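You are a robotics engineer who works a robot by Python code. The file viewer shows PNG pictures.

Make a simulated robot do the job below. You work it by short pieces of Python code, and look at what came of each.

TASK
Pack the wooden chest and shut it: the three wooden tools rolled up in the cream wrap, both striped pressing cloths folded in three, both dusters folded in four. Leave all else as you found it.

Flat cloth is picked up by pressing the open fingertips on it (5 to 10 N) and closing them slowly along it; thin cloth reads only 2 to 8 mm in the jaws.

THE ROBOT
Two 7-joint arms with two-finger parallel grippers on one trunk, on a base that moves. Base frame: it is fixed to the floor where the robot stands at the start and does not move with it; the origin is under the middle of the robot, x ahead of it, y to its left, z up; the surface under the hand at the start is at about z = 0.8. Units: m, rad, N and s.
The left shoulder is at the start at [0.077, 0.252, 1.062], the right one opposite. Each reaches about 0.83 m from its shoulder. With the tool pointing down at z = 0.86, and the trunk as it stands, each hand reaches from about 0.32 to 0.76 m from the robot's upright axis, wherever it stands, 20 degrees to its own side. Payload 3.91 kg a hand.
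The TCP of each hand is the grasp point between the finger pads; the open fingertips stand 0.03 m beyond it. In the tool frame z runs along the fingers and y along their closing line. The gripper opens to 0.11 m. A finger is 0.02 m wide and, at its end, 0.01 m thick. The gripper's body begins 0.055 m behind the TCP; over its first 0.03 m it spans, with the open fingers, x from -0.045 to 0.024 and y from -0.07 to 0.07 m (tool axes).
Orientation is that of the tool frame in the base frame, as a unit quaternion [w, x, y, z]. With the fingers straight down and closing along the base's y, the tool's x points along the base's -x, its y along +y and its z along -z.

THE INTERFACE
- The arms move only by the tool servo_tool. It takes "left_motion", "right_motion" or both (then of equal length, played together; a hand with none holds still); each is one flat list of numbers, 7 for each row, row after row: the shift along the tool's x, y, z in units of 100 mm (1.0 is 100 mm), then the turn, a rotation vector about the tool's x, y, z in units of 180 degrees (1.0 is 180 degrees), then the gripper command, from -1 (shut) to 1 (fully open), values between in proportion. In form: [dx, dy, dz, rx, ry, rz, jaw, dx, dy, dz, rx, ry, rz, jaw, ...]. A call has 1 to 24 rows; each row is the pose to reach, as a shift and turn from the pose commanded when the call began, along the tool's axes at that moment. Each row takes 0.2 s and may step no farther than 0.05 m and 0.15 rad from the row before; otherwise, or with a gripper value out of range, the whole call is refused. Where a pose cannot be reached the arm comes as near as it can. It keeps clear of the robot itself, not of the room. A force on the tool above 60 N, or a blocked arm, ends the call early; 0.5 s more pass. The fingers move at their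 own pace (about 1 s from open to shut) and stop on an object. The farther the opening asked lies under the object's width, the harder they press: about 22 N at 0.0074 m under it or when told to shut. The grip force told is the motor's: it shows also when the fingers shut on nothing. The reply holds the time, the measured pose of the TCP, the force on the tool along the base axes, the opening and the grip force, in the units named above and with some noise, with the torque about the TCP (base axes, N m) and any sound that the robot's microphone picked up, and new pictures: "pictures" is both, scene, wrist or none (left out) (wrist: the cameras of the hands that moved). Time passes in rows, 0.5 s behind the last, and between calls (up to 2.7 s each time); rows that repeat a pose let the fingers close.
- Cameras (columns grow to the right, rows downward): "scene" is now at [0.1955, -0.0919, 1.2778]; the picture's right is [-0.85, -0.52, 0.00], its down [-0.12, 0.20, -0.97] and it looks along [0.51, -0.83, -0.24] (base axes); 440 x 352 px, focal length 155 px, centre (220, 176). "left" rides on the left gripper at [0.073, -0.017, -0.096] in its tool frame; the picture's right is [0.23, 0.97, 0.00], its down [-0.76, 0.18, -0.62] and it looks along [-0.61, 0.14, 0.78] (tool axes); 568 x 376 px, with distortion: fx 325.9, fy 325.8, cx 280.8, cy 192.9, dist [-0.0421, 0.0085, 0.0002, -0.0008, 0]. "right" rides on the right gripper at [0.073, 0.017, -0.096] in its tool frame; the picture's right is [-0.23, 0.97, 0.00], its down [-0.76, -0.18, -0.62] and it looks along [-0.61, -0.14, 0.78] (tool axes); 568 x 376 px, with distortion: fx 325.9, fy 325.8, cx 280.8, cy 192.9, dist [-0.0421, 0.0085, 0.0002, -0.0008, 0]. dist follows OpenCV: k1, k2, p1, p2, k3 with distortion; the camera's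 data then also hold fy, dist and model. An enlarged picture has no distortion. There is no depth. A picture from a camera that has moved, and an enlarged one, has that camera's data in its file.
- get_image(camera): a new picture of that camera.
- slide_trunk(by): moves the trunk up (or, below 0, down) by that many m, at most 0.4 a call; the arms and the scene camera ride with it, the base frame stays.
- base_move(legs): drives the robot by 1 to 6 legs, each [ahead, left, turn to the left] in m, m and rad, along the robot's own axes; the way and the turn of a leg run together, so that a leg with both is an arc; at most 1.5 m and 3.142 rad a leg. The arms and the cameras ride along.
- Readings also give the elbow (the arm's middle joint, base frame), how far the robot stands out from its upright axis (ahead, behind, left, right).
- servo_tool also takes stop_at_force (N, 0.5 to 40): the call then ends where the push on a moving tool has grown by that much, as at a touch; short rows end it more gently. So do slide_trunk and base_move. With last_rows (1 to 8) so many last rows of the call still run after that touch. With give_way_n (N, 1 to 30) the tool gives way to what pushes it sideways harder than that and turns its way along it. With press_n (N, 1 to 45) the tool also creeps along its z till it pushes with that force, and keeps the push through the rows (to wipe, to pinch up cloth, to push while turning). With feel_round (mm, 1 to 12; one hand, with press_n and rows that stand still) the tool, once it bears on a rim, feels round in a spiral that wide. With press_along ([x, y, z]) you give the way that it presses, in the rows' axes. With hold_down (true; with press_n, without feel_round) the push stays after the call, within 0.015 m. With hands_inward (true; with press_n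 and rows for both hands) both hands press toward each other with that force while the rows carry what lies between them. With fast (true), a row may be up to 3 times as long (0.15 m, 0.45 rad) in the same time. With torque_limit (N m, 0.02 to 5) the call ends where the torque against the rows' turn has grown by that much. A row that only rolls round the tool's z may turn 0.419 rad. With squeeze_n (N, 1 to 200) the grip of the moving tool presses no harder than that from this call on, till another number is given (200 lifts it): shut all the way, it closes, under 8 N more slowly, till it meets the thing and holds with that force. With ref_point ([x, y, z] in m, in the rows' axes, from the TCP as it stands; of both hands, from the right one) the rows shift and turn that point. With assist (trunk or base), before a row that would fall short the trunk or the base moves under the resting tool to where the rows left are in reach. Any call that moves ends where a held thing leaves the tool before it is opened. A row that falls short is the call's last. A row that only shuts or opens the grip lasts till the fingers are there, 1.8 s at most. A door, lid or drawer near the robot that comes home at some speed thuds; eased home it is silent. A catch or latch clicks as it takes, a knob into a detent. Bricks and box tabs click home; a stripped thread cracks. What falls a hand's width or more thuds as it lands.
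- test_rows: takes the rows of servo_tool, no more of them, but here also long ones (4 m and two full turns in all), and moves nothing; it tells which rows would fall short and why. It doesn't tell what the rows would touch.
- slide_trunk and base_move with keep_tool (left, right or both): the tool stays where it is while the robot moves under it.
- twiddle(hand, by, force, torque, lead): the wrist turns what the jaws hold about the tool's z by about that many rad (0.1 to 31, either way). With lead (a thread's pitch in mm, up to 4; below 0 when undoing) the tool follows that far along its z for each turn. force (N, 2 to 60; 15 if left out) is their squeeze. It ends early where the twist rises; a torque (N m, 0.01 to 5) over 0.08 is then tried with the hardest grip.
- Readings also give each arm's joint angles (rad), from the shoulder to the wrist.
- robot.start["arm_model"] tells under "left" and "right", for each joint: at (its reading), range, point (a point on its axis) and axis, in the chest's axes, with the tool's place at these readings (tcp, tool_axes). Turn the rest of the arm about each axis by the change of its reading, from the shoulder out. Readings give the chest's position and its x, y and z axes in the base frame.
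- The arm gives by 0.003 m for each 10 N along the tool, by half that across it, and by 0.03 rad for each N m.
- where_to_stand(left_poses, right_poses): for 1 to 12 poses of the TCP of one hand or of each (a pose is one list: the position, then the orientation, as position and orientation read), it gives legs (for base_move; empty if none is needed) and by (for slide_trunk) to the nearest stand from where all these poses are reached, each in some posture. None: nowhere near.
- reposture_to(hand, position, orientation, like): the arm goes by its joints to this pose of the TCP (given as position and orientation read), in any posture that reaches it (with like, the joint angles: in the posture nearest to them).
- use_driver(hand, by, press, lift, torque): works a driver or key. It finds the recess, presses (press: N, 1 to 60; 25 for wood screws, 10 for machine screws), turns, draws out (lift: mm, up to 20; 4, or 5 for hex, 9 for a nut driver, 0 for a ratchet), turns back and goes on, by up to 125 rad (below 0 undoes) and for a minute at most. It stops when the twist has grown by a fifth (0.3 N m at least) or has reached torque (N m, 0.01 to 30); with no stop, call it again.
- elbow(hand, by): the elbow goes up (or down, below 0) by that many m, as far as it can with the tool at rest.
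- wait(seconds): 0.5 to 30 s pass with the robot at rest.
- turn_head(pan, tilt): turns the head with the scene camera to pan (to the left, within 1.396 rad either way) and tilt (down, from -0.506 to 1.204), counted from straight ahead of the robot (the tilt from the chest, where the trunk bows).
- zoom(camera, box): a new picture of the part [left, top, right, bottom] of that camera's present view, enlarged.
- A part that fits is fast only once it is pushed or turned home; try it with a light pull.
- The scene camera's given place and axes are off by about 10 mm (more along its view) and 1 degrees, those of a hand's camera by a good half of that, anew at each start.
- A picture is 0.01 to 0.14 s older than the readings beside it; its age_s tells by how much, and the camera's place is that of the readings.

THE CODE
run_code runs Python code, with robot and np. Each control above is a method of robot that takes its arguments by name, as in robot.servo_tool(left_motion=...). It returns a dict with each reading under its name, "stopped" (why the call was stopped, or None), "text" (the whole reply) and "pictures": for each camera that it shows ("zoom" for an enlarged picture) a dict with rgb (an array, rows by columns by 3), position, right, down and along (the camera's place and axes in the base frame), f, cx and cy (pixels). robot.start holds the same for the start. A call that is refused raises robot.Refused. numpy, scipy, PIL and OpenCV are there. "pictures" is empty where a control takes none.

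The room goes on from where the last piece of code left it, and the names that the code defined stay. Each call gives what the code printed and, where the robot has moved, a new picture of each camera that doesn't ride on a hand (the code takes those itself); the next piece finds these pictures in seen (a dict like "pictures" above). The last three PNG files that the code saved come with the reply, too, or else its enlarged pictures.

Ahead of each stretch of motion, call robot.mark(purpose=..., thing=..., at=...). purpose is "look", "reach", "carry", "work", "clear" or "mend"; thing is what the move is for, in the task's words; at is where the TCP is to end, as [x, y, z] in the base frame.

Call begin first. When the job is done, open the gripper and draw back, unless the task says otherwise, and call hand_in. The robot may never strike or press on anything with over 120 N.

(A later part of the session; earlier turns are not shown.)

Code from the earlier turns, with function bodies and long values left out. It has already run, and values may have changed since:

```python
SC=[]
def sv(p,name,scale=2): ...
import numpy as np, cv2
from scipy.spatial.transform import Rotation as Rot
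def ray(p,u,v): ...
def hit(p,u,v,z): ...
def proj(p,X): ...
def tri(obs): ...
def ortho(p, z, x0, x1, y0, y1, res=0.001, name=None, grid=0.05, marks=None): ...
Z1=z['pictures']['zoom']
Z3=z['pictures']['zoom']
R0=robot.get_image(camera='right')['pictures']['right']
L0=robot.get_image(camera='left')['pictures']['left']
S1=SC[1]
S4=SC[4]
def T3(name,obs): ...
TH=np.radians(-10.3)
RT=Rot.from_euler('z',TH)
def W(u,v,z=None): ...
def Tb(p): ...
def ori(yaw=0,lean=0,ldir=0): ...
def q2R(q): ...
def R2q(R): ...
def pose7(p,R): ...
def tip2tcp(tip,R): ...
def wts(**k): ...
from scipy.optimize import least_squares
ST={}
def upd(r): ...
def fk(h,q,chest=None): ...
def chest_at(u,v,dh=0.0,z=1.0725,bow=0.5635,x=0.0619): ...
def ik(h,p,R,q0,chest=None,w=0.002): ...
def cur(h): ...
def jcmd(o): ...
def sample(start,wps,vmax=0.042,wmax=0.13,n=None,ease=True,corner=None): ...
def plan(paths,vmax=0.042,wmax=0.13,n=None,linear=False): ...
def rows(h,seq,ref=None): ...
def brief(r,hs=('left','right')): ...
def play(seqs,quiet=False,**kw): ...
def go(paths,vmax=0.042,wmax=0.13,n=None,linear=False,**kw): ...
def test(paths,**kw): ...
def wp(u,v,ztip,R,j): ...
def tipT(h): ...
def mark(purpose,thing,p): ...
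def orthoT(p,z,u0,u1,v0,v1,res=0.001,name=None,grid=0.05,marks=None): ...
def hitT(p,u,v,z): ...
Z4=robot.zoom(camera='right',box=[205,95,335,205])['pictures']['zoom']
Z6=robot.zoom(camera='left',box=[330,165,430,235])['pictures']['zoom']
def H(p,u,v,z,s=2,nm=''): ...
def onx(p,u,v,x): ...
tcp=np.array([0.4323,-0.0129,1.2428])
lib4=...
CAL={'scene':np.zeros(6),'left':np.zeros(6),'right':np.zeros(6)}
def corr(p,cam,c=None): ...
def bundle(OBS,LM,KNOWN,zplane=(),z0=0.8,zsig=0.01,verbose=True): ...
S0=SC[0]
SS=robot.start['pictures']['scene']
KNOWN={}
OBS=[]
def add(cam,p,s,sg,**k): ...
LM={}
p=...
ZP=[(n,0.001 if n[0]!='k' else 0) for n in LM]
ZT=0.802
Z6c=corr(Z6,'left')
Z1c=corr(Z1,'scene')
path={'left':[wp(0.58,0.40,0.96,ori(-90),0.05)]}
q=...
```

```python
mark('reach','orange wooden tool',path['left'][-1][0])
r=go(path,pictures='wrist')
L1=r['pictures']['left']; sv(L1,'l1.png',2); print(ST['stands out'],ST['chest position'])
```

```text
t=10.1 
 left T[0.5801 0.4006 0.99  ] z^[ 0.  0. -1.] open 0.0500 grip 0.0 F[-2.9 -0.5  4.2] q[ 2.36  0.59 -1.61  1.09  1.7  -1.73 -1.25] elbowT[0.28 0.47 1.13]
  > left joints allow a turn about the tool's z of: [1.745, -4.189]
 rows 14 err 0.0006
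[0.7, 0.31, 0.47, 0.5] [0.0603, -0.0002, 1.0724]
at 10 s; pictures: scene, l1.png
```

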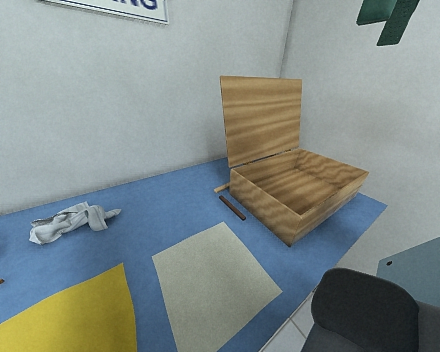

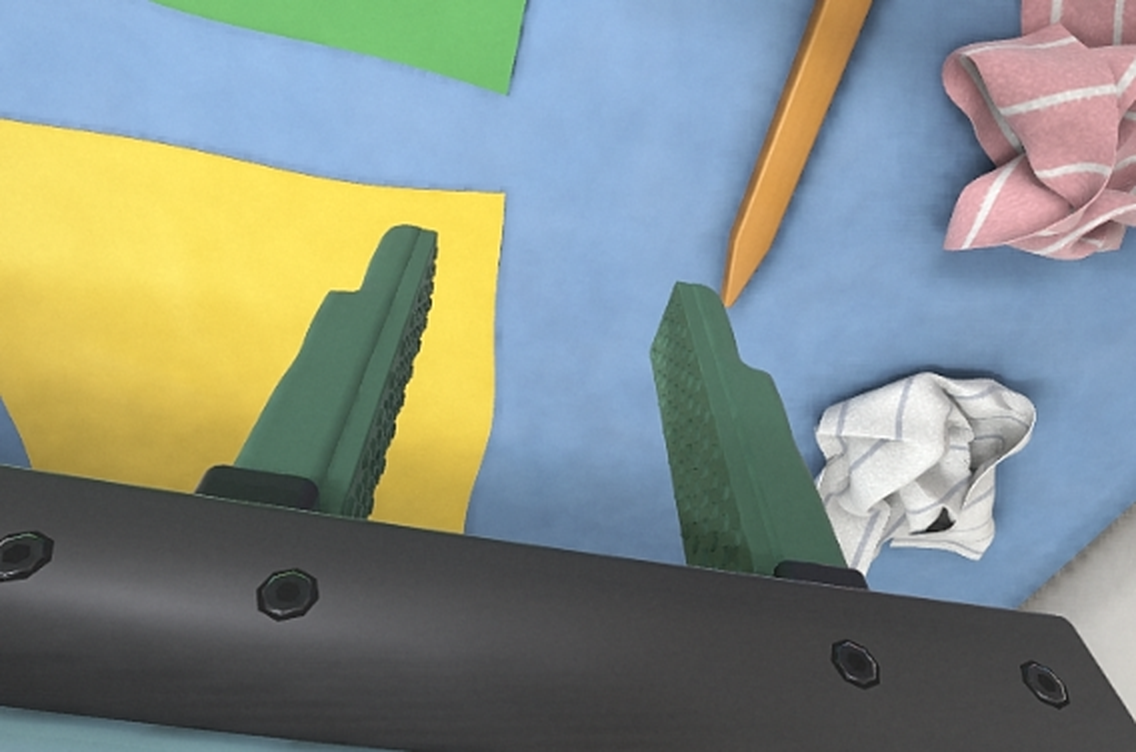

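```python
add('left',L1,2,0.8,gFR=(509,95),yFL=(504,193),otip=(727,304))
add('left',Z6,2,4,otip=(232,272)); add('scene',Z1,2,2,otip=(380,457))
LM['otip']=W(0.681,0.322,0.814)
zt=bundle(OBS,LM,KNOWN,ZP,verbose=False)
for n in LM: print(n,Tb(LM[n]).round(4))
L1c=corr(L1,'left')
for u,v in [(727,304),(741,232),(776,238),(825,0),(870,0)]: H(L1c,u,v,ZT+.012)
SSc=corr(SS,'scene')
for u,v in [(910,1010),(1000,1050)]: H(SSc,u,v,0.0,3,'floor/wall'); H(SSc,u,v,0.08,3,'floor/wall')
# room corner: intersect with back wall u~1.04
for p,u,v in [(SSc,672,200),(corr(S4,'scene'),860,110)]:
    o,d=ray(p,u/3,v/3); o=Tb(o); d=RT.inv().apply(d); print([(o+d*(uu-o[0])/d[0]).round(3) for uu in (1.03,1.08,1.15)])
for u,v in [(363,378),(700,412),(1165,456)]: H(corr(S1,'scene'),u,v,ZT,3,'back edge')
H(corr(Z3,'scene'),1147,779,ZT,3,'table NR')
```

```text
scene [-17.8   2.3  14.6] [-0.04 -0.01 -1.12]
left [3.  0.9 1.8] [ 0.15 -0.31  0.03]
right [ 5.3  5.1 10.4] [-0.27  0.28 -0.07]
z 0.7987 cost 20.835190395207803
cFL [0.5609 0.0017 0.7997]
cFR [ 0.5646 -0.2478  0.7997]
yFR [0.5845 0.0738 0.7997]
yFL [0.5666 0.3545 0.7995]
gFR [0.561  0.397  0.7997]
gFL [0.576  0.6753 0.7996]
cNL [ 3.023e-01 -3.000e-04  7.997e-01]
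cNR [ 0.3048 -0.2495  0.7996]
yNL [0.2857 0.342  0.7997]
yNR [0.3022 0.062  0.7997]
gNR [0.2783 0.4199 0.7997]
kFL [ 0.6897 -0.3608  0.7986]
kNL [ 0.3719 -0.3664  0.7987]
otip [0.6835 0.3265 0.8081]
 [0.6807 0.3298 0.814 ]
 [0.6729 0.3665 0.814 ]
 [0.6894 0.3674 0.814 ]
 [0.668  0.4597 0.814 ]
 [0.6842 0.4636 0.814 ]
floor/wall [ 0.3046 -0.9964  0.    ]
floor/wall [ 0.3    -0.9371  0.08  ]
floor/wall [ 0.1468 -1.0514  0.    ]
floor/wall [ 0.1521 -0.9887  0.08  ]
[array([ 1.03 , -0.962,  1.75 ]), array([ 1.08 , -1.018,  1.78 ]), array([ 1.15 , -1.098,  1.822])]
[array([ 1.03 , -0.957,  1.457]), array([ 1.08 , -1.017,  1.471]), array([ 1.15 , -1.1  ,  1.491])]
back edge [0.995  0.8079 0.802 ]
back edge [1.0033 0.13   0.802 ]
back edge [ 1.0223 -0.6332  0.802 ]
table NR [ 0.2802 -0.8859  0.802 ]
at 10 s; pictures: none, as the robot has not moved
```

```python
ZT=0.7995
tg=wp(0.6785,0.408,ZT+0.02,ori(-87),0.045)
mark('reach','orange wooden tool',tg[0])
r=upd(robot.base_move(legs=[[0,0,-0.35]],keep_tool='left')); brief(r); print(ST['robot x, y, heading'])
path={'left':[wp(0.665,0.407,ZT+0.08,ori(-87),0.045),tg]}
t_=test(path)
if 'every row is in reach' in t_['text']:
    r=go(path,pictures='wrist'); L2=r['pictures']['left']; sv(L2,'l1.png',2)
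```

```text
t=13.6 
 left T[0.5816 0.3982 0.9901] z^[ 0. -0. -1.] open 0.0500 grip 0.1 F[-2.5  0.4  3.4] q[ 2.44  1.23 -1.62  1.53  1.67 -1.81 -1.1 ] elbowT[0.3  0.51 1.1 ]
 right T[ 0.2119 -0.3737  1.3116] z^[ 0.01  0.   -1.  ] open 0.1100 grip 0.2 F[-0.2 -0.1  0.2] q[ 0.85  2.56  0.41  1.61 -0.43  2.01 -2.74] elbowT[-0.05 -0.42  1.34]
[0.0011, 0.0005, -0.357]
N 5 every row is in reach
t=15.1 
 left T[0.6782 0.4074 0.8496] z^[ 0.  0. -1.] open 0.0454 grip 0.2 F[-2.4  0.5  3.5] q[ 2.15  0.97 -1.69  1.04  1.63 -1.49 -1.28] elbowT[0.37 0.45 1.06]
  > left joints allow a turn about the tool's z of: [1.571, -4.189]
 rows 5 err 0.0007
at 15 s; pictures: scene, l1.png
```

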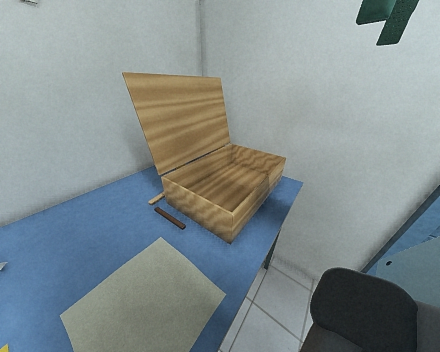

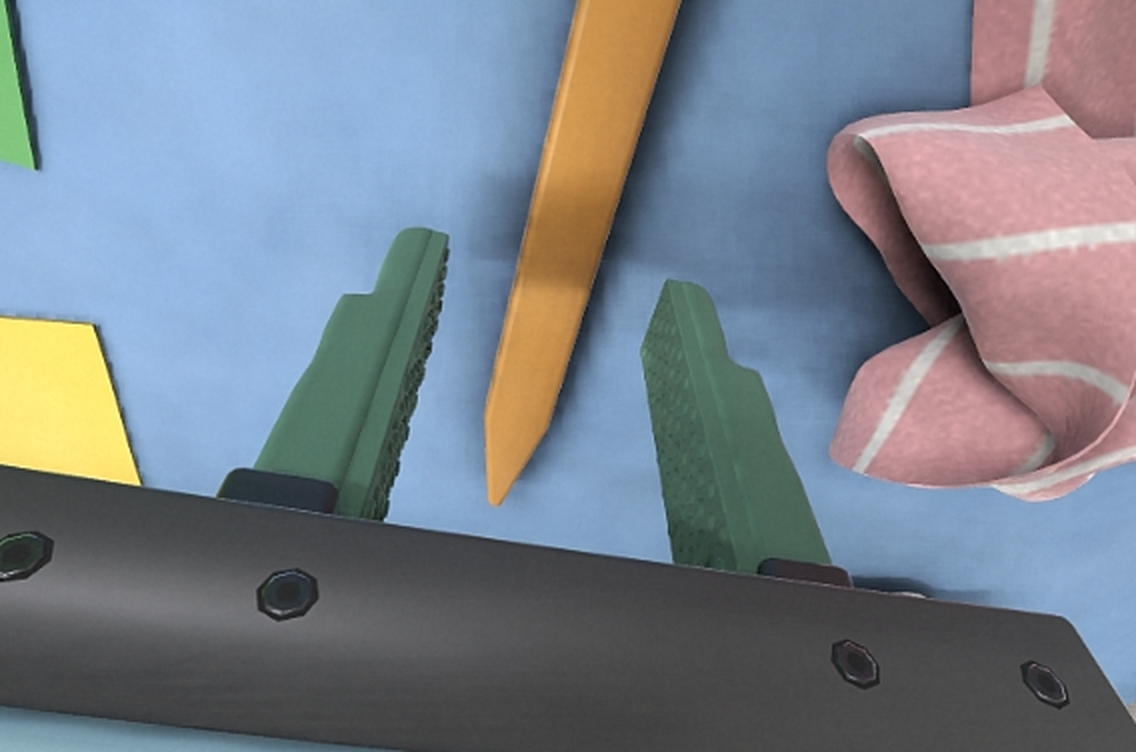

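```python
L2c=corr(L2,'left')
a=[H(L2c,u,v,ZT+.011) for u,v in [(497,503),(491,410),(551,422),(583,0),(679,0)]]
print(hitT(L2c,37/2,169/2,ZT+.001),hitT(L2c,95/2,324/2,ZT+.001))
c1=(a[1]+a[2])/2; c2=(a[3]+a[4])/2
uu=np.interp(0.408,[c1[1],c2[1]],[c1[0],c2[0]]); yaw=-90+np.degrees(np.arctan2(c1[0]-c2[0],c2[1]-c1[1])); print(uu,yaw)
R_=ori(yaw)
r=go({'left':[wp(uu,0.408,ZT+0.010,R_,0.036),wp(uu,0.408,ZT-0.008,R_,0.036)]},n=7,stop_at_force=3)
print(tipT('left'))
```

```text
[0.6836 0.327  0.8105]
 [0.674  0.3631 0.8105]
 [0.6907 0.3633 0.8105]
 [0.6696 0.4623 0.8105]
 [0.6861 0.4671 0.8105]
[0.56058199 0.3964686  0.8005    ] [0.56721558 0.35482222 0.8005    ]
0.6803821832822828 -87.46084267093678
t=17.0 
 left T[0.6804 0.4078 0.8304] z^[ 0.  0. -1.] open 0.0357 grip 0.0 F[-0.1 -0.2  0.1] q[ 2.11  0.96 -1.68  1.02  1.62 -1.45 -1.3 ] elbowT[0.38 0.45 1.05]
 STOPPED: stopped in row 7 (left hand): the force on the tool changed by as much as was asked; the commanded pose now lies on the row's line, as far along as the tool got
  > left joints allow a turn about the tool's z of: [1.571, -4.189]
  > stopped in row 7 (left hand): the force on the tool changed by as much as was asked; the commanded pose now lies on the row's line, as far along as the tool got
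 rows 7 err 0.0089
[0.68052748 0.40784643 0.80040012]
at 17 s; pictures: scene
```

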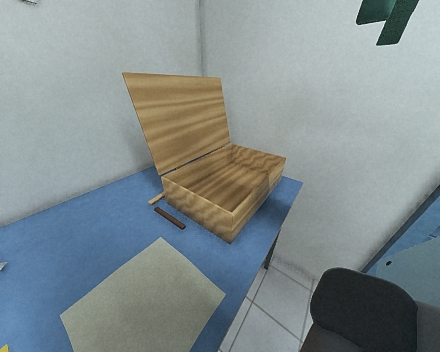

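```python
ZT=0.800
p0,R_=cur('left')
g=p0+[0,0,0.0012]
mark('reach','orange wooden tool',g)
r=play({'left':[(g,R_,0.018),(g,R_,0.0),(g,R_,0.0)]})
if ST['left_opening']>0.01:
    mark('carry','orange wooden tool',wp(0.47,-0.125,ZT+.005,R_,0)[0])
    r=go({'left':[wp(0.678,0.40,ZT+0.04,R_,0),wp(0.58,0.33,ZT+0.10,R_,0)]},pictures='wrist')
    L3=r['pictures']['left']; sv(L3,'l1.png',2)
```

```text
t=17.7 
 left T[0.6803 0.4076 0.8311] z^[ 0.  0. -1.] open 0.0169 grip 22.2 F[-0.  -0.4 -0.1] q[ 2.11  0.96 -1.68  1.02  1.62 -1.46 -1.3 ] elbowT[0.38 0.45 1.05]
  > left joints allow a turn about the tool's z of: [1.571, -4.189]
 rows 3 err 0.0006
t=19.3 
 left T[0.5807 0.3305 0.9308] z^[-0. -0. -1.] open 0.0169 grip 21.7 F[ 0.3 -0.3 -0.1] q[ 2.31  1.17 -1.62  1.66  1.65 -1.67 -0.86] elbowT[0.32 0.5  1.09]
  > left joints allow a turn about the tool's z of: [2.094, -3.84]
 rows 5 err 0.0012
at 19 s; pictures: scene, l1.png
```

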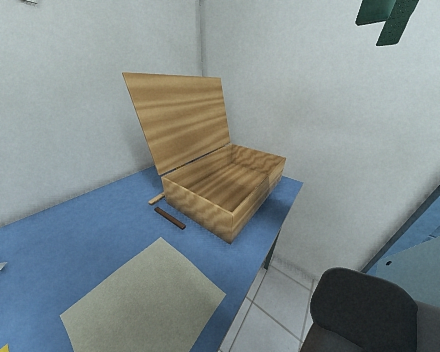

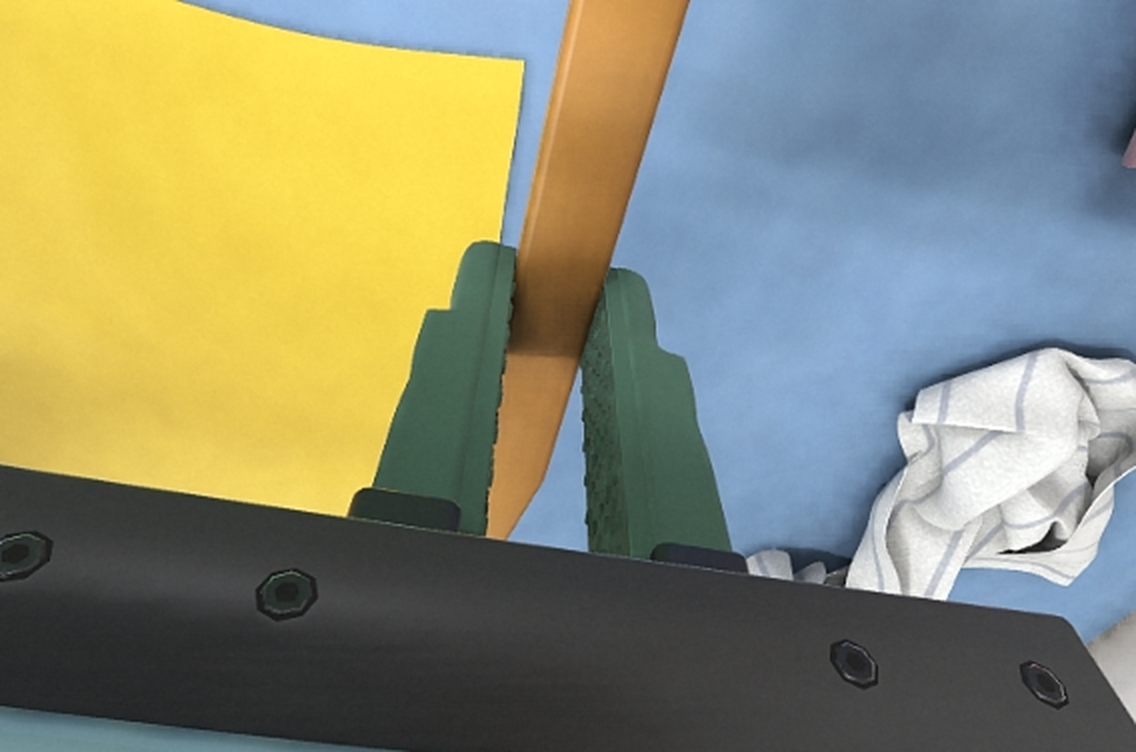

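```python
def leg_to(u,v,dh):
    x,y,h=ST['robot x, y, heading']; t=W(u,v); d=np.array([t[0]-x,t[1]-y]); dt=(TH+np.radians(dh))-h
    # arc: body-frame velocity constant
    db=Rot.from_euler('z',-h).apply([d[0],d[1],0])[:2]
    if abs(dt)>1e-3:
        V=np.array([[np.sin(dt),-(1-np.cos(dt))],[1-np.cos(dt),np.sin(dt)]])/dt; db=np.linalg.solve(V,db)
    return [float(db[0]),float(db[1]),float(dt)]
def baseT():
    x,y,h=ST['robot x, y, heading']; return Tb([x,y,0])[:2].round(3),round(float(np.degrees(h-TH)),1)
ch=chest_at(0.04,-0.30,np.radians(-15)); q=np.array(ST['left_joint angles'])
for nm,w in [('wrap',wp(0.474,-0.141,0.803,ori(-90),0)),('pale',wp(0.73,-0.325,0.805,ori(-90,25,90),0)),('pale place',wp(0.455,-0.04,0.805,ori(-90,25,90),0)),('dark',wp(0.60,-0.312,0.805,ori(0,12,90),0)),('dark place',wp(0.465,-0.125,0.815,ori(-90,12,0),0)),('dark place2',wp(0.465,-0.125,0.815,ori(90,12,180),0))]:
    qq,e=ik('left',w[0],w[1],q,ch); print(nm,qq.round(2),round(e,4),Tb(fk('left',qq,ch)[2][3]).round(2))
lg=leg_to(0.04,-0.30,-15); print(lg)
r=upd(robot.base_move(legs=[lg])); brief(r); print(baseT(),ST['stands out'])
r=upd(robot.turn_head(pan=0.35,tilt=0.72)); print(ST['head pan, tilt'])
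S5=r['pictures']['scene']; sv(S5,'s0.png',3)
```

```text
wrap [ 2.12  1.14 -1.7   2.35  1.47 -1.47 -0.09] 0.0 [0.42 0.16 1.06]
pale [ 2.    0.53 -1.5   1.13  1.76 -1.2  -0.77] 0.0 [ 0.51 -0.02  1.02]
pale place [ 2.21  1.79 -1.85  2.33  1.74 -1.13 -0.85] 0.0 [0.23 0.25 1.05]
dark [ 2.06  0.66 -1.59  1.73  1.55 -1.31  1.32] 0.0001 [0.5  0.02 1.04]
dark place [ 2.16  1.16 -1.71  2.24  1.71 -1.52 -0.25] 0.0 [0.41 0.17 1.06]
dark place2 [ 2.89  0.98 -2.57  2.51  1.34 -1.09 -3.  ] 0.0088 [0.41 0.14 1.18]
[0.10357884947640042, -0.2850639201111864, -0.08456830075456534]
t=22.8 
 left T[ 0.6472 -0.0222  0.9305] z^[-0. -0. -1.] open 0.0169 grip 22.0 F[-0.1 -0.2 -0.1] q[ 2.31  1.17 -1.62  1.66  1.65 -1.67 -0.86] elbowT[0.41 0.17 1.09]
 right T[ 0.2223 -0.6945  1.3116] z^[ 0.01 -0.   -1.  ] open 0.1100 grip 0.2 F[0.3 0.3 0.1] q[ 0.85  2.56  0.4   1.61 -0.43  2.01 -2.74] elbowT[-0.04 -0.72  1.34]
(array([ 0.042, -0.306]), -14.2) [0.58, 0.31, 0.61, 0.5]
[0.351, 0.721]
at 25 s; pictures: scene, s0.png
```

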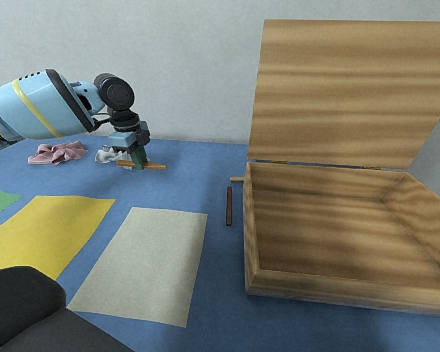

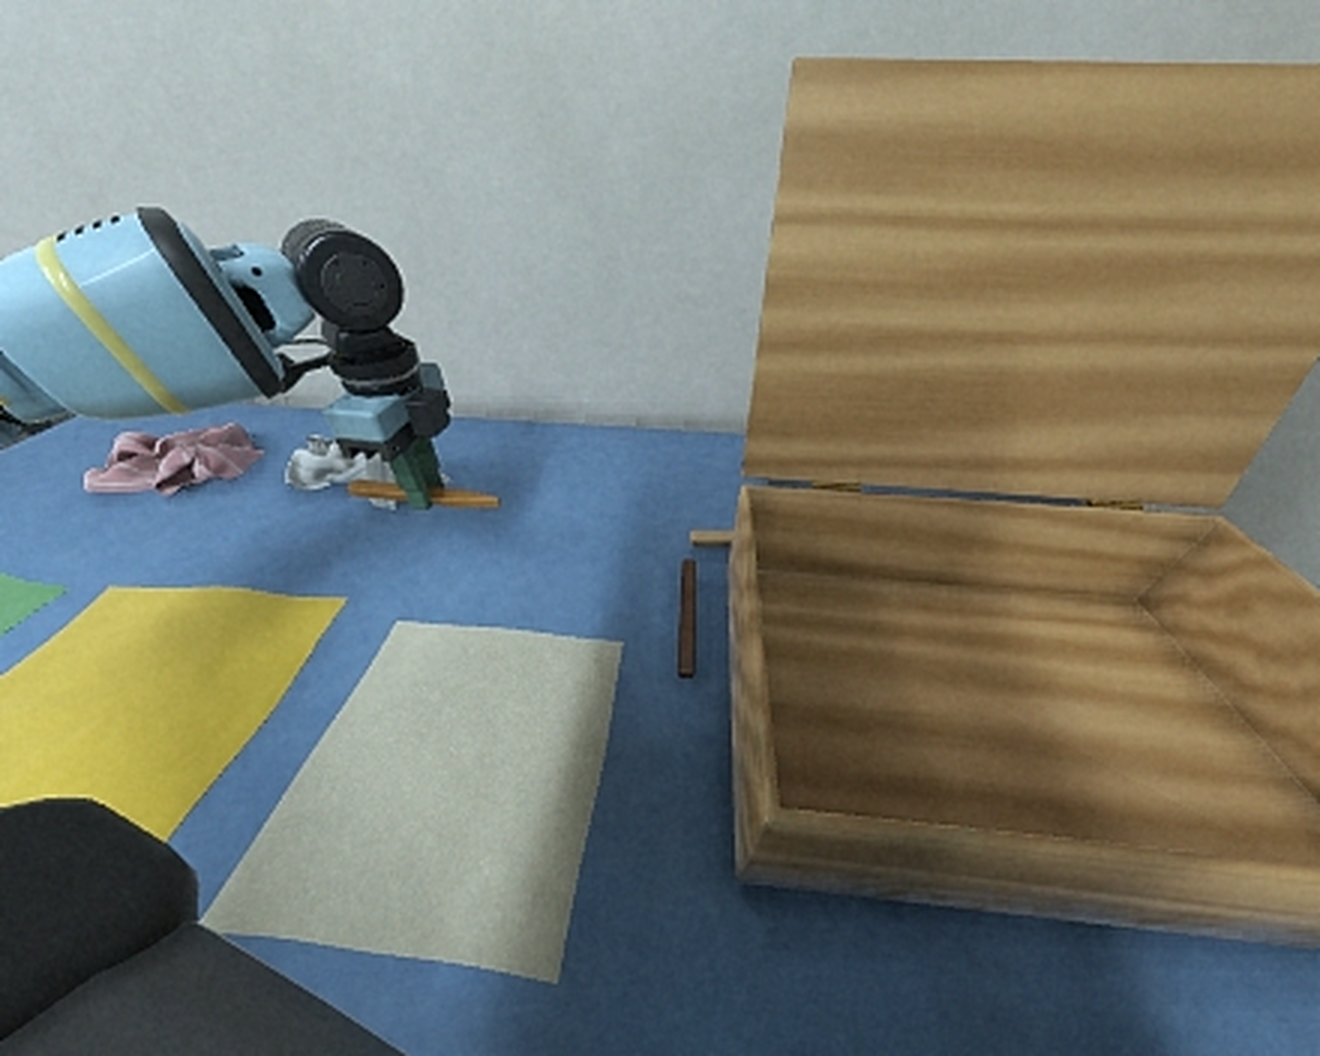

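```python
S5c=corr(S5,'scene')
for n,(u,v) in dict(cFL=(397,621),cFR=(623,644),cNL=(200,928),cNR=(557,983),yFR=(347,598),yFL=(107,587),gFR=(67,591),kNL=(741,881)).items():
    print(n,hitT(S5c,u/3,v/3,ZT+0.001).round(4),Tb(LM[n]).round(4))
Z7=robot.zoom(camera='scene',box=[200,165,280,229])['pictures']['zoom']; sv(Z7,'z5.png',2.5)
```

```text
cFL [0.5592 0.0019 0.801 ] [0.5609 0.0017 0.7997]
cFR [ 0.5594 -0.2478  0.801 ] [ 0.5646 -0.2478  0.7997]
cNL [ 0.3017 -0.0021  0.801 ] [ 3.023e-01 -3.000e-04  7.997e-01]
cNR [ 0.3023 -0.249   0.801 ] [ 0.3048 -0.2495  0.7996]
yFR [0.5829 0.0751 0.801 ] [0.5845 0.0738 0.7997]
yFL [0.565  0.3572 0.801 ] [0.5666 0.3545 0.7995]
gFR [0.5542 0.3957 0.801 ] [0.561  0.397  0.7997]
kNL [ 0.3689 -0.3672  0.801 ] [ 0.3719 -0.3664  0.7987]
at 25 s; pictures: z5.png
```

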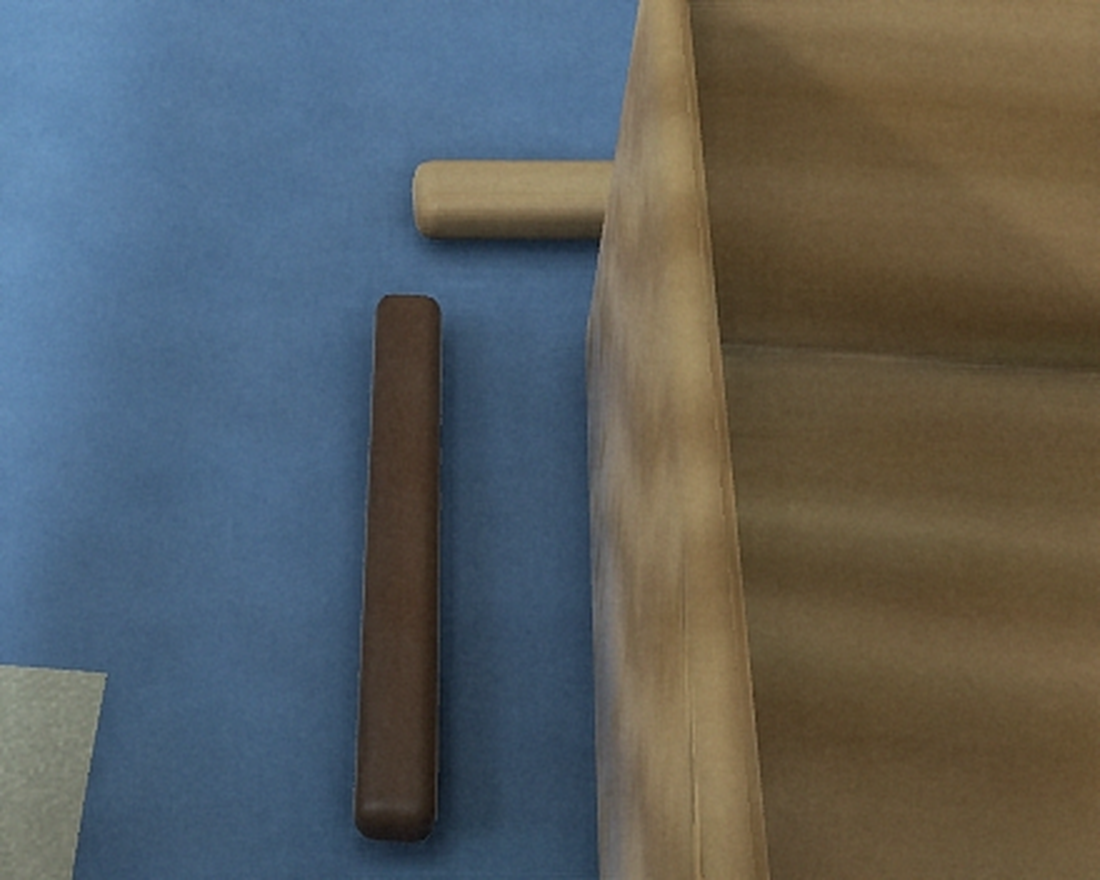

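```python
Z7c=corr(Z7,'scene')
for u,v,z in [(413,195,.807),(430,238,.801),(432,160,.811),(612,162,.811),(600,238,.801),(395,841,.801),(395,808,.811),(408,296,.811),(356,815,.806),(436,815,.806),(586,345,.8),(598,870,.8),(638,5,.935)]: H(Z7c,u,v,z,2.5)
R_=ori(-90)
tg=wp(0.473,-0.141,ZT+0.014,R_,0)
mark('carry','orange wooden tool',wp(0.473,-0.141,ZT+0.003,R_,0)[0])
r=go({'left':[wp(0.49,-0.128,ZT+0.05,R_,0),tg]})
r=go({'left':[wp(0.473,-0.141,ZT-0.002,R_,0)]},n=4,stop_at_force=2.5,pictures='wrist')
print(tipT('left')); sv(r['pictures']['left'],'l1.png',2)
```

```text
[ 0.7275 -0.308   0.807 ]
 [ 0.7167 -0.3138  0.801 ]
 [ 0.7387 -0.3125  0.811 ]
 [ 0.7443 -0.364   0.811 ]
 [ 0.7227 -0.3616  0.801 ]
 [ 0.5271 -0.3166  0.801 ]
 [ 0.5289 -0.316   0.811 ]
 [ 0.6829 -0.3091  0.811 ]
 [ 0.5293 -0.3078  0.806 ]
 [ 0.5314 -0.3249  0.806 ]
 [ 0.6813 -0.3578  0.8   ]
 [ 0.526  -0.3604  0.8   ]
 [ 0.6544 -0.3542  0.935 ]
t=26.4 
 left T[ 0.4726 -0.1413  0.844 ] z^[-0. -0. -1.] open 0.0169 grip 22.4 F[-0.3 -0.3 -0.3] q[ 2.14  1.15 -1.69  2.36  1.5  -1.49 -0.1 ] elbowT[0.41 0.16 1.06]
  > left joints allow a turn about the tool's z of: [2.793, -2.967]
 rows 7 err 0.0005
t=27.9 
 left T[ 0.4735 -0.1408  0.8309] z^[-0. -0. -1.] open 0.0169 grip 22.5 F[0.3 0.3 0.5] q[ 2.11  1.14 -1.7   2.35  1.46 -1.47 -0.11] elbowT[0.41 0.16 1.05]
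 STOPPED: stopped in row 4 (left hand): the force on the tool changed by as much as was asked; the commanded pose now lies on the row's line, as far along as the tool got
  > left joints allow a turn about the tool's z of: [2.793, -2.967]
  > stopped in row 4 (left hand): the force on the tool changed by as much as was asked; the commanded pose now lies on the row's line, as far along as the tool got
 rows 4 err 0.0030
[ 0.47342231 -0.14081262  0.80090012]
at 28 s; pictures: scene, l1.png
```

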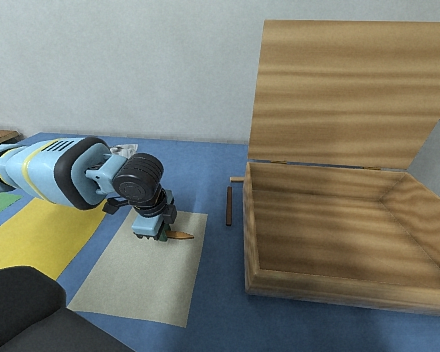

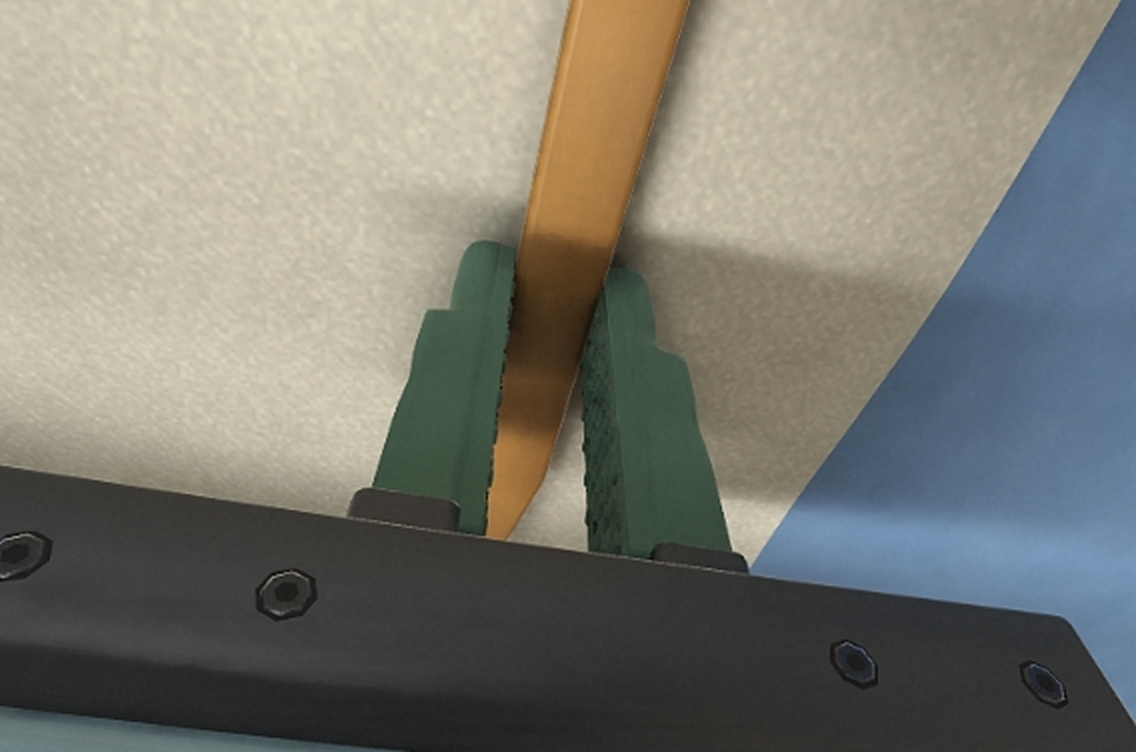

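```python
p0,R_=cur('left')
mark('clear','orange wooden tool',p0+[0,0,0.05])
Rp=ori(-84,22,96)
r=play({'left':[(p0+[0,0,0.0015],R_,0.032),(p0+[0,0,0.003],R_,0.032),(p0+[0,0,0.02],R_,0.032)]},quiet=True)
hv=wp(0.728,-0.316,ZT+0.028,Rp,0.042)
path={'left':[wp(0.50,-0.15,ZT+0.06,ori(-89,3,96),0.036),wp(0.70,-0.27,ZT+0.07,Rp,0.042),hv]}
t_=test(path)
mark('reach','pale wooden tool',wp(0.7293,-0.326,ZT+.005,Rp,0)[0])
if 'every row is in reach' in t_['text']:
    r=go(path,pictures='wrist'); L4=r['pictures']['left']; sv(L4,'l1.png',2)
```

```text
N 9 every row is in reach
t=31.3 
 left T[ 0.727  -0.3042  0.8565] z^[ 0.04 -0.37 -0.93] open 0.0420 grip 0.1 F[-0.  -0.9 -0.7] q[ 2.05  0.55 -1.51  1.2   1.7  -1.24 -0.6 ] elbowT[ 0.51 -0.01  1.04]
  > left joints allow a turn about the tool's z of: [2.269, -3.665]
 rows 9 err 0.0009
at 31 s; pictures: scene, l1.png
```

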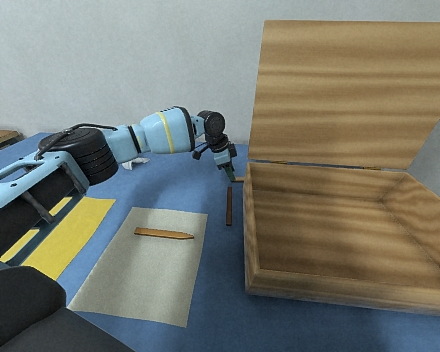

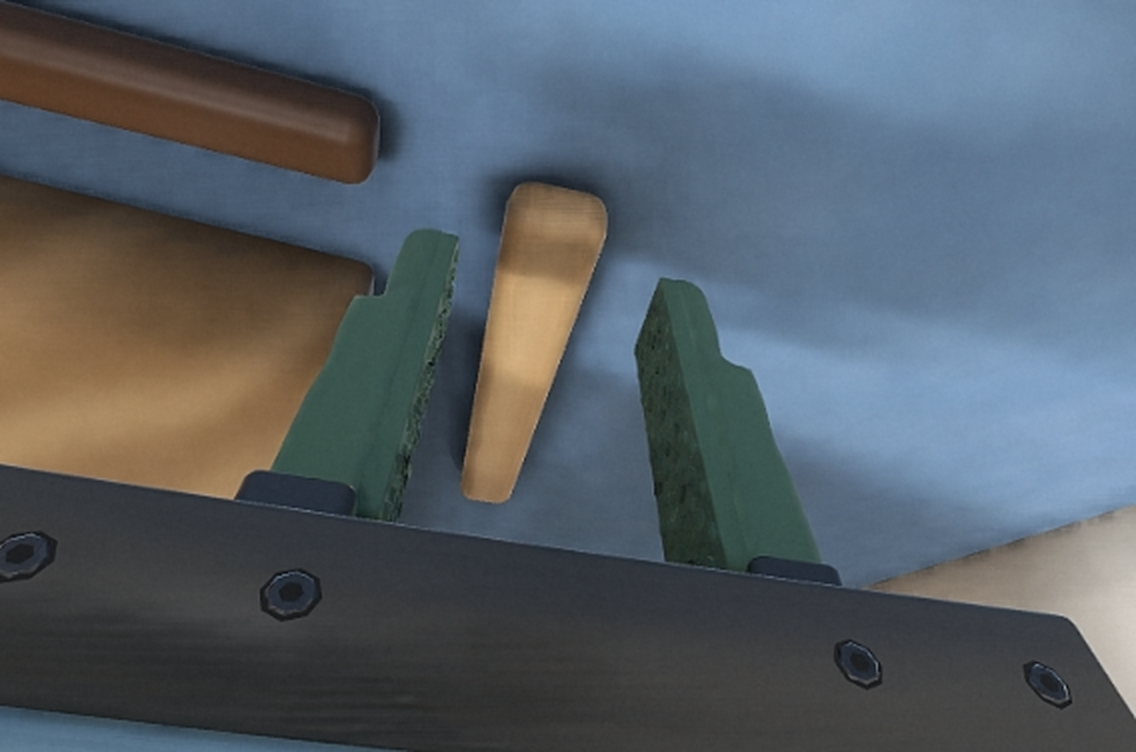

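```python
L4c=corr(L4,'left')
for u,v,z in [(562,185,.801),(555,212,.811),(505,212,.808),(607,225,.808),(487,502,.811),(462,490,.809),(513,494,.809),(378,130,.806),(350,183,.811),(0,100,.811),(0,0,.801),(372,265,.8),(0,175,.8)]: H(L4c,u,v,z)
Z8=robot.zoom(camera='scene',box=[115,195,225,283])['pictures']['zoom']; sv(Z8,'z5.png',2.5)
```

```text
[ 0.7266 -0.3095  0.801 ]
 [ 0.7255 -0.3086  0.811 ]
 [ 0.7153 -0.316   0.808 ]
 [ 0.7386 -0.3108  0.808 ]
 [ 0.7521 -0.5045  0.811 ]
 [ 0.7386 -0.5     0.809 ]
 [ 0.7619 -0.4926  0.809 ]
 [ 0.6849 -0.305   0.806 ]
 [ 0.6808 -0.3173  0.811 ]
 [ 0.6098 -0.321   0.811 ]
 [ 0.6111 -0.3048  0.801 ]
 [ 0.6857 -0.3588  0.8   ]
 [ 0.5901 -0.3604  0.8   ]
at 31 s; pictures: z5.png
```

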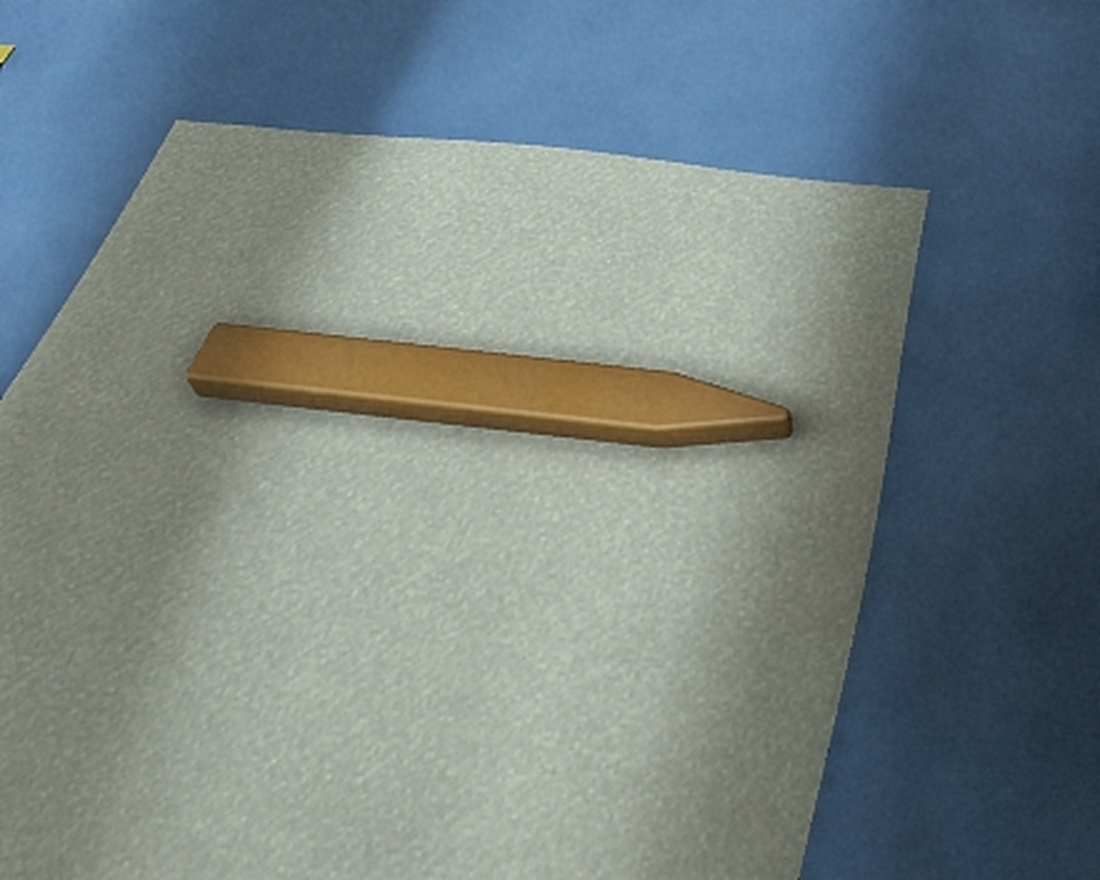

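```python
Z8c=corr(Z8,'scene')
for u,v,z in [(196,394,.801),(188,376,.809),(218,323,.809),(665,446,.801),(660,427,.809),(680,373,.809),(791,415,.809),(176,120,.801),(930,190,.801)]: H(Z8c,u,v,z,2.5)
Rp=ori(-82.7,22,97.3)
g=wp(0.7286,-0.3245,ZT+0.0048,Rp,0.04)
r=play({'left':[wp(0.7282,-0.320,ZT+0.016,Rp,0.04),g,g[:2]+(0.02,),g[:2]+(0.0,),g[:2]+(0.0,)]})
if ST['left_opening']>0.015:
    Rq=ori(-90,22,90)
    mark('carry','pale wooden tool',wp(0.452,-0.045,ZT+.006,Rq,0)[0])
    r=go({'left':[wp(0.726,-0.29,ZT+0.03,Rp,0),wp(0.712,-0.16,ZT+0.05,Rp,0),wp(0.62,-0.07,ZT+0.06,Rq,0),wp(0.47,-0.046,ZT+0.05,Rq,0),wp(0.451,-0.045,ZT+0.028,Rq,0)]},pictures='wrist')
    L5=r['pictures']['left']; sv(L5,'l1.png',2)
```

```text
[ 0.47   -0.0538  0.801 ]
 [ 0.4711 -0.0537  0.809 ]
 [ 0.4875 -0.0537  0.809 ]
 [ 0.4707 -0.1893  0.801 ]
 [ 0.4721 -0.1887  0.809 ]
 [ 0.4881 -0.1896  0.809 ]
 [ 0.4796 -0.2234  0.809 ]
 [0.5594 0.002  0.801 ]
 [ 0.5621 -0.2479  0.801 ]
t=32.9 
 left T[ 0.7266 -0.3133  0.8321] z^[ 0.05 -0.37 -0.93] open 0.0232 grip 22.0 F[-0.4 -1.3 -0.4] q[ 2.03  0.53 -1.55  1.18  1.7  -1.18 -0.58] elbowT[ 0.51 -0.02  1.03]
  > left joints allow a turn about the tool's z of: [2.269, -3.665]
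 rows 5 err 0.0007
t=35.8 
 left T[ 0.4518 -0.0337  0.8556] z^[-0.   -0.38 -0.93] open 0.0232 grip 21.5 F[ 0.1 -1.2 -1.1] q[ 1.92  1.76 -1.5   2.36  1.78 -1.16 -0.78] elbowT[0.23 0.25 1.07]
  > left joints allow a turn about the tool's z of: [2.094, -3.665]
 rows 12 err 0.0008
at 36 s; pictures: scene, l1.png
```

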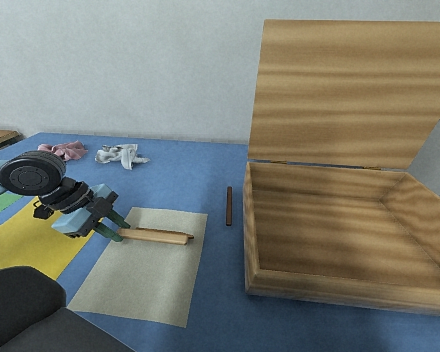

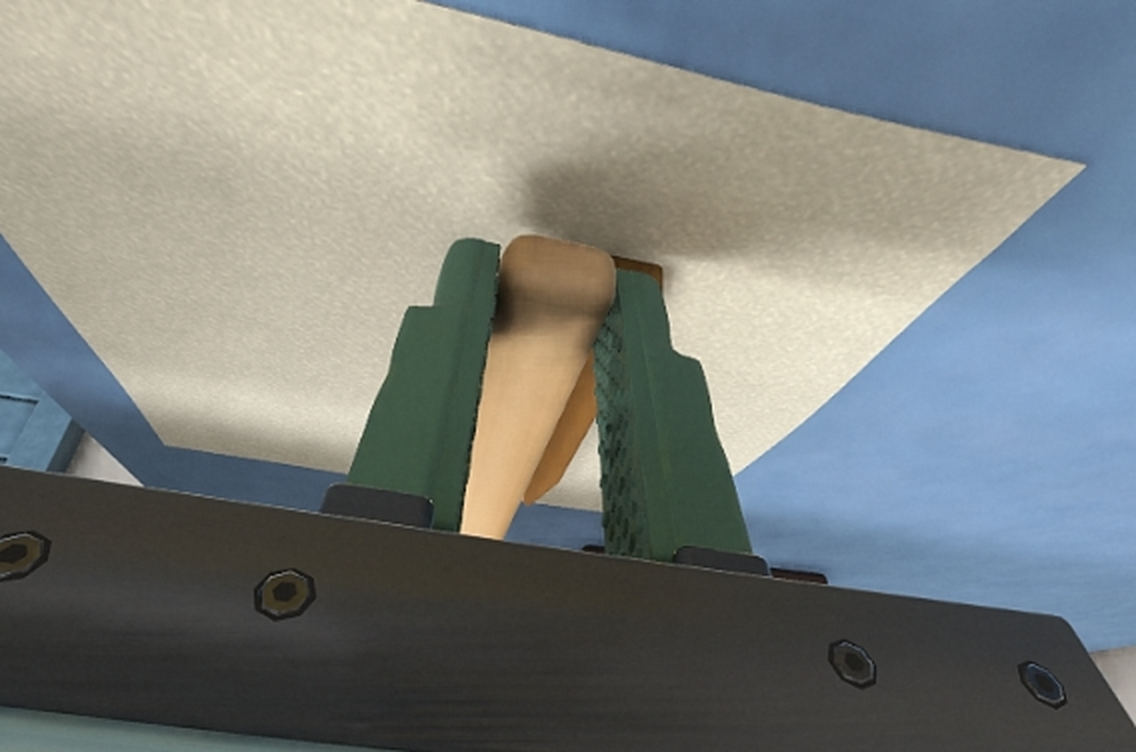

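```python
L5c=corr(L5,'left')
a=H(L5c,663,266,.801); H(L5c,528,503,.809); H(L5c,1086,165,.801); H(L5c,163,444,.801)
for uu in (0.1,0.15,0.2):
    o,d=ray(L5c,72/2,420/2); o=Tb(o); d=RT.inv().apply(d); print((o+d*(uu-o[0])/d[0]).round(3))
un=min(0.467,a[0]-0.017)-0.0116-0.002; print(un)
Rq=ori(-90,22,90)
r=go({'left':[wp(un,-0.041,ZT+0.014,Rq,0),wp(un,-0.041,ZT+0.002,Rq,0)]},n=5,stop_at_force=2.5,pictures='wrist')
print(tipT('left')); sv(r['pictures']['left'],'l1.png',2)
```

```text
[ 0.4821 -0.0578  0.801 ]
 [ 0.4752 -0.2336  0.809 ]
 [ 5.545e-01 -2.000e-04  8.010e-01]
 [ 0.2948 -0.2558  0.801 ]
[ 0.1   -0.513  0.702]
[ 0.15  -0.427  0.734]
[ 0.2   -0.341  0.765]
0.45151063263764635
t=37.5 
 left T[ 0.4521 -0.0296  0.8335] z^[-0.   -0.37 -0.93] open 0.0232 grip 21.6 F[-0.2  0.5  1.4] q[ 1.87  1.76 -1.54  2.35  1.73 -1.1  -0.8 ] elbowT[0.23 0.25 1.07]
 STOPPED: stopped in row 5 (left hand): the force on the tool changed by as much as was asked; the commanded pose now lies on the row's line, as far along as the tool got
  > left joints allow a turn about the tool's z of: [2.094, -3.665]
  > stopped in row 5 (left hand): the force on the tool changed by as much as was asked; the commanded pose now lies on the row's line, as far along as the tool got
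 rows 5 err 0.0037
[ 0.45204405 -0.04081407  0.80565717]
at 38 s; pictures: scene, l1.png
```

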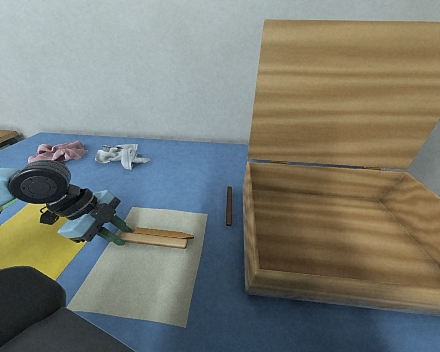

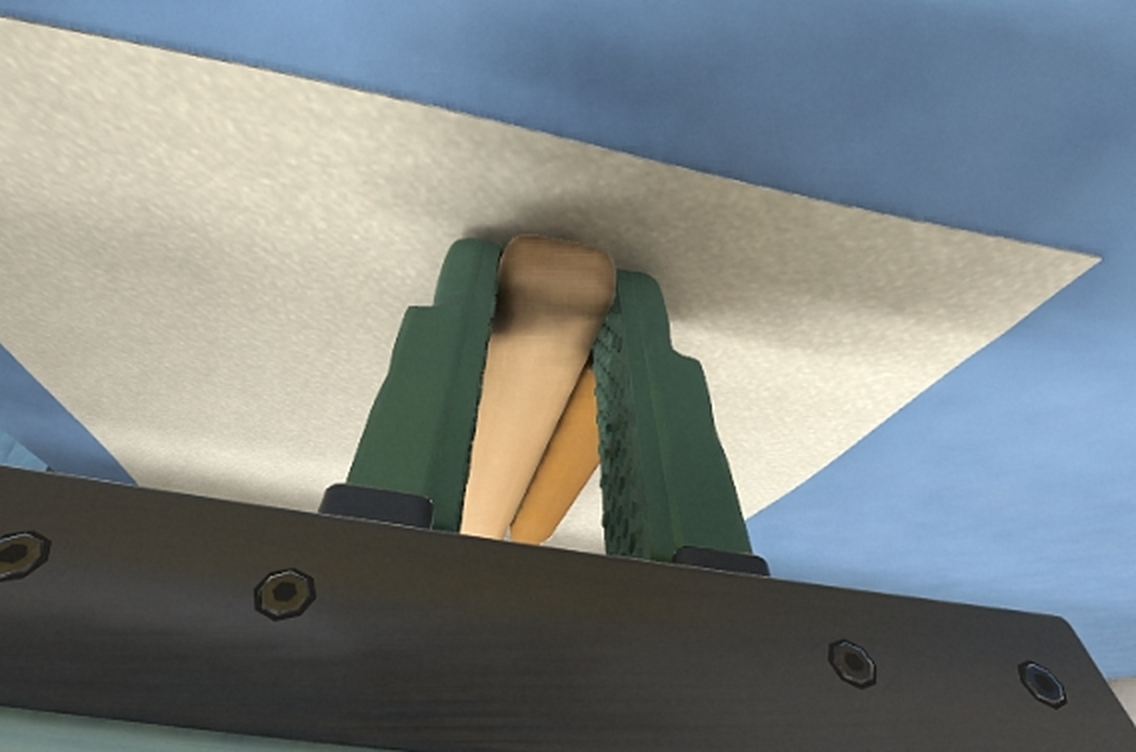

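```python
p0,R_=cur('left'); zf=R_.apply([0,0,1])
mark('clear','pale wooden tool',p0-0.03*zf)
r=play({'left':[(p0-0.001*zf,R_,0.034),(p0-0.003*zf,R_,0.036),(p0-0.02*zf,R_,0.036)]},quiet=True)
Rd=ori(2.5,13,92.5)
hv=wp(0.603,-0.305,ZT+0.035,Rd,0.036)
path={'left':[wp(0.47,-0.03,ZT+0.06,ori(-80,20,90),0.036),wp(0.59,-0.27,ZT+0.075,ori(-5,13,92),0.036),hv]}
t_=test(path)
mark('reach','dark wooden tool',wp(0.603,-0.313,ZT+.006,Rd,0)[0])
if 'every row is in reach' in t_['text']:
    r=go(path,pictures='wrist'); L6=r['pictures']['left']; sv(L6,'l1.png',2)
    Z8=robot.zoom(camera='scene',box=[115,140,275,268])['pictures']['zoom']; sv(Z8,'z5.png',2.5)
```

```text
N 13 every row is in reach
t=42.1 
 left T[ 0.6035 -0.298   0.8645] z^[ 0.01 -0.22 -0.97] open 0.0363 grip 0.1 F[ 2.9  0.4 -4.1] q[ 2.    0.69 -1.43  1.75  1.53 -1.42  1.35] elbowT[0.49 0.03 1.03]
  > left joints allow a turn about the tool's z of: [4.363, -1.571]
 rows 13 err 0.0009
at 42 s; pictures: scene, l1.png, z5.png
```

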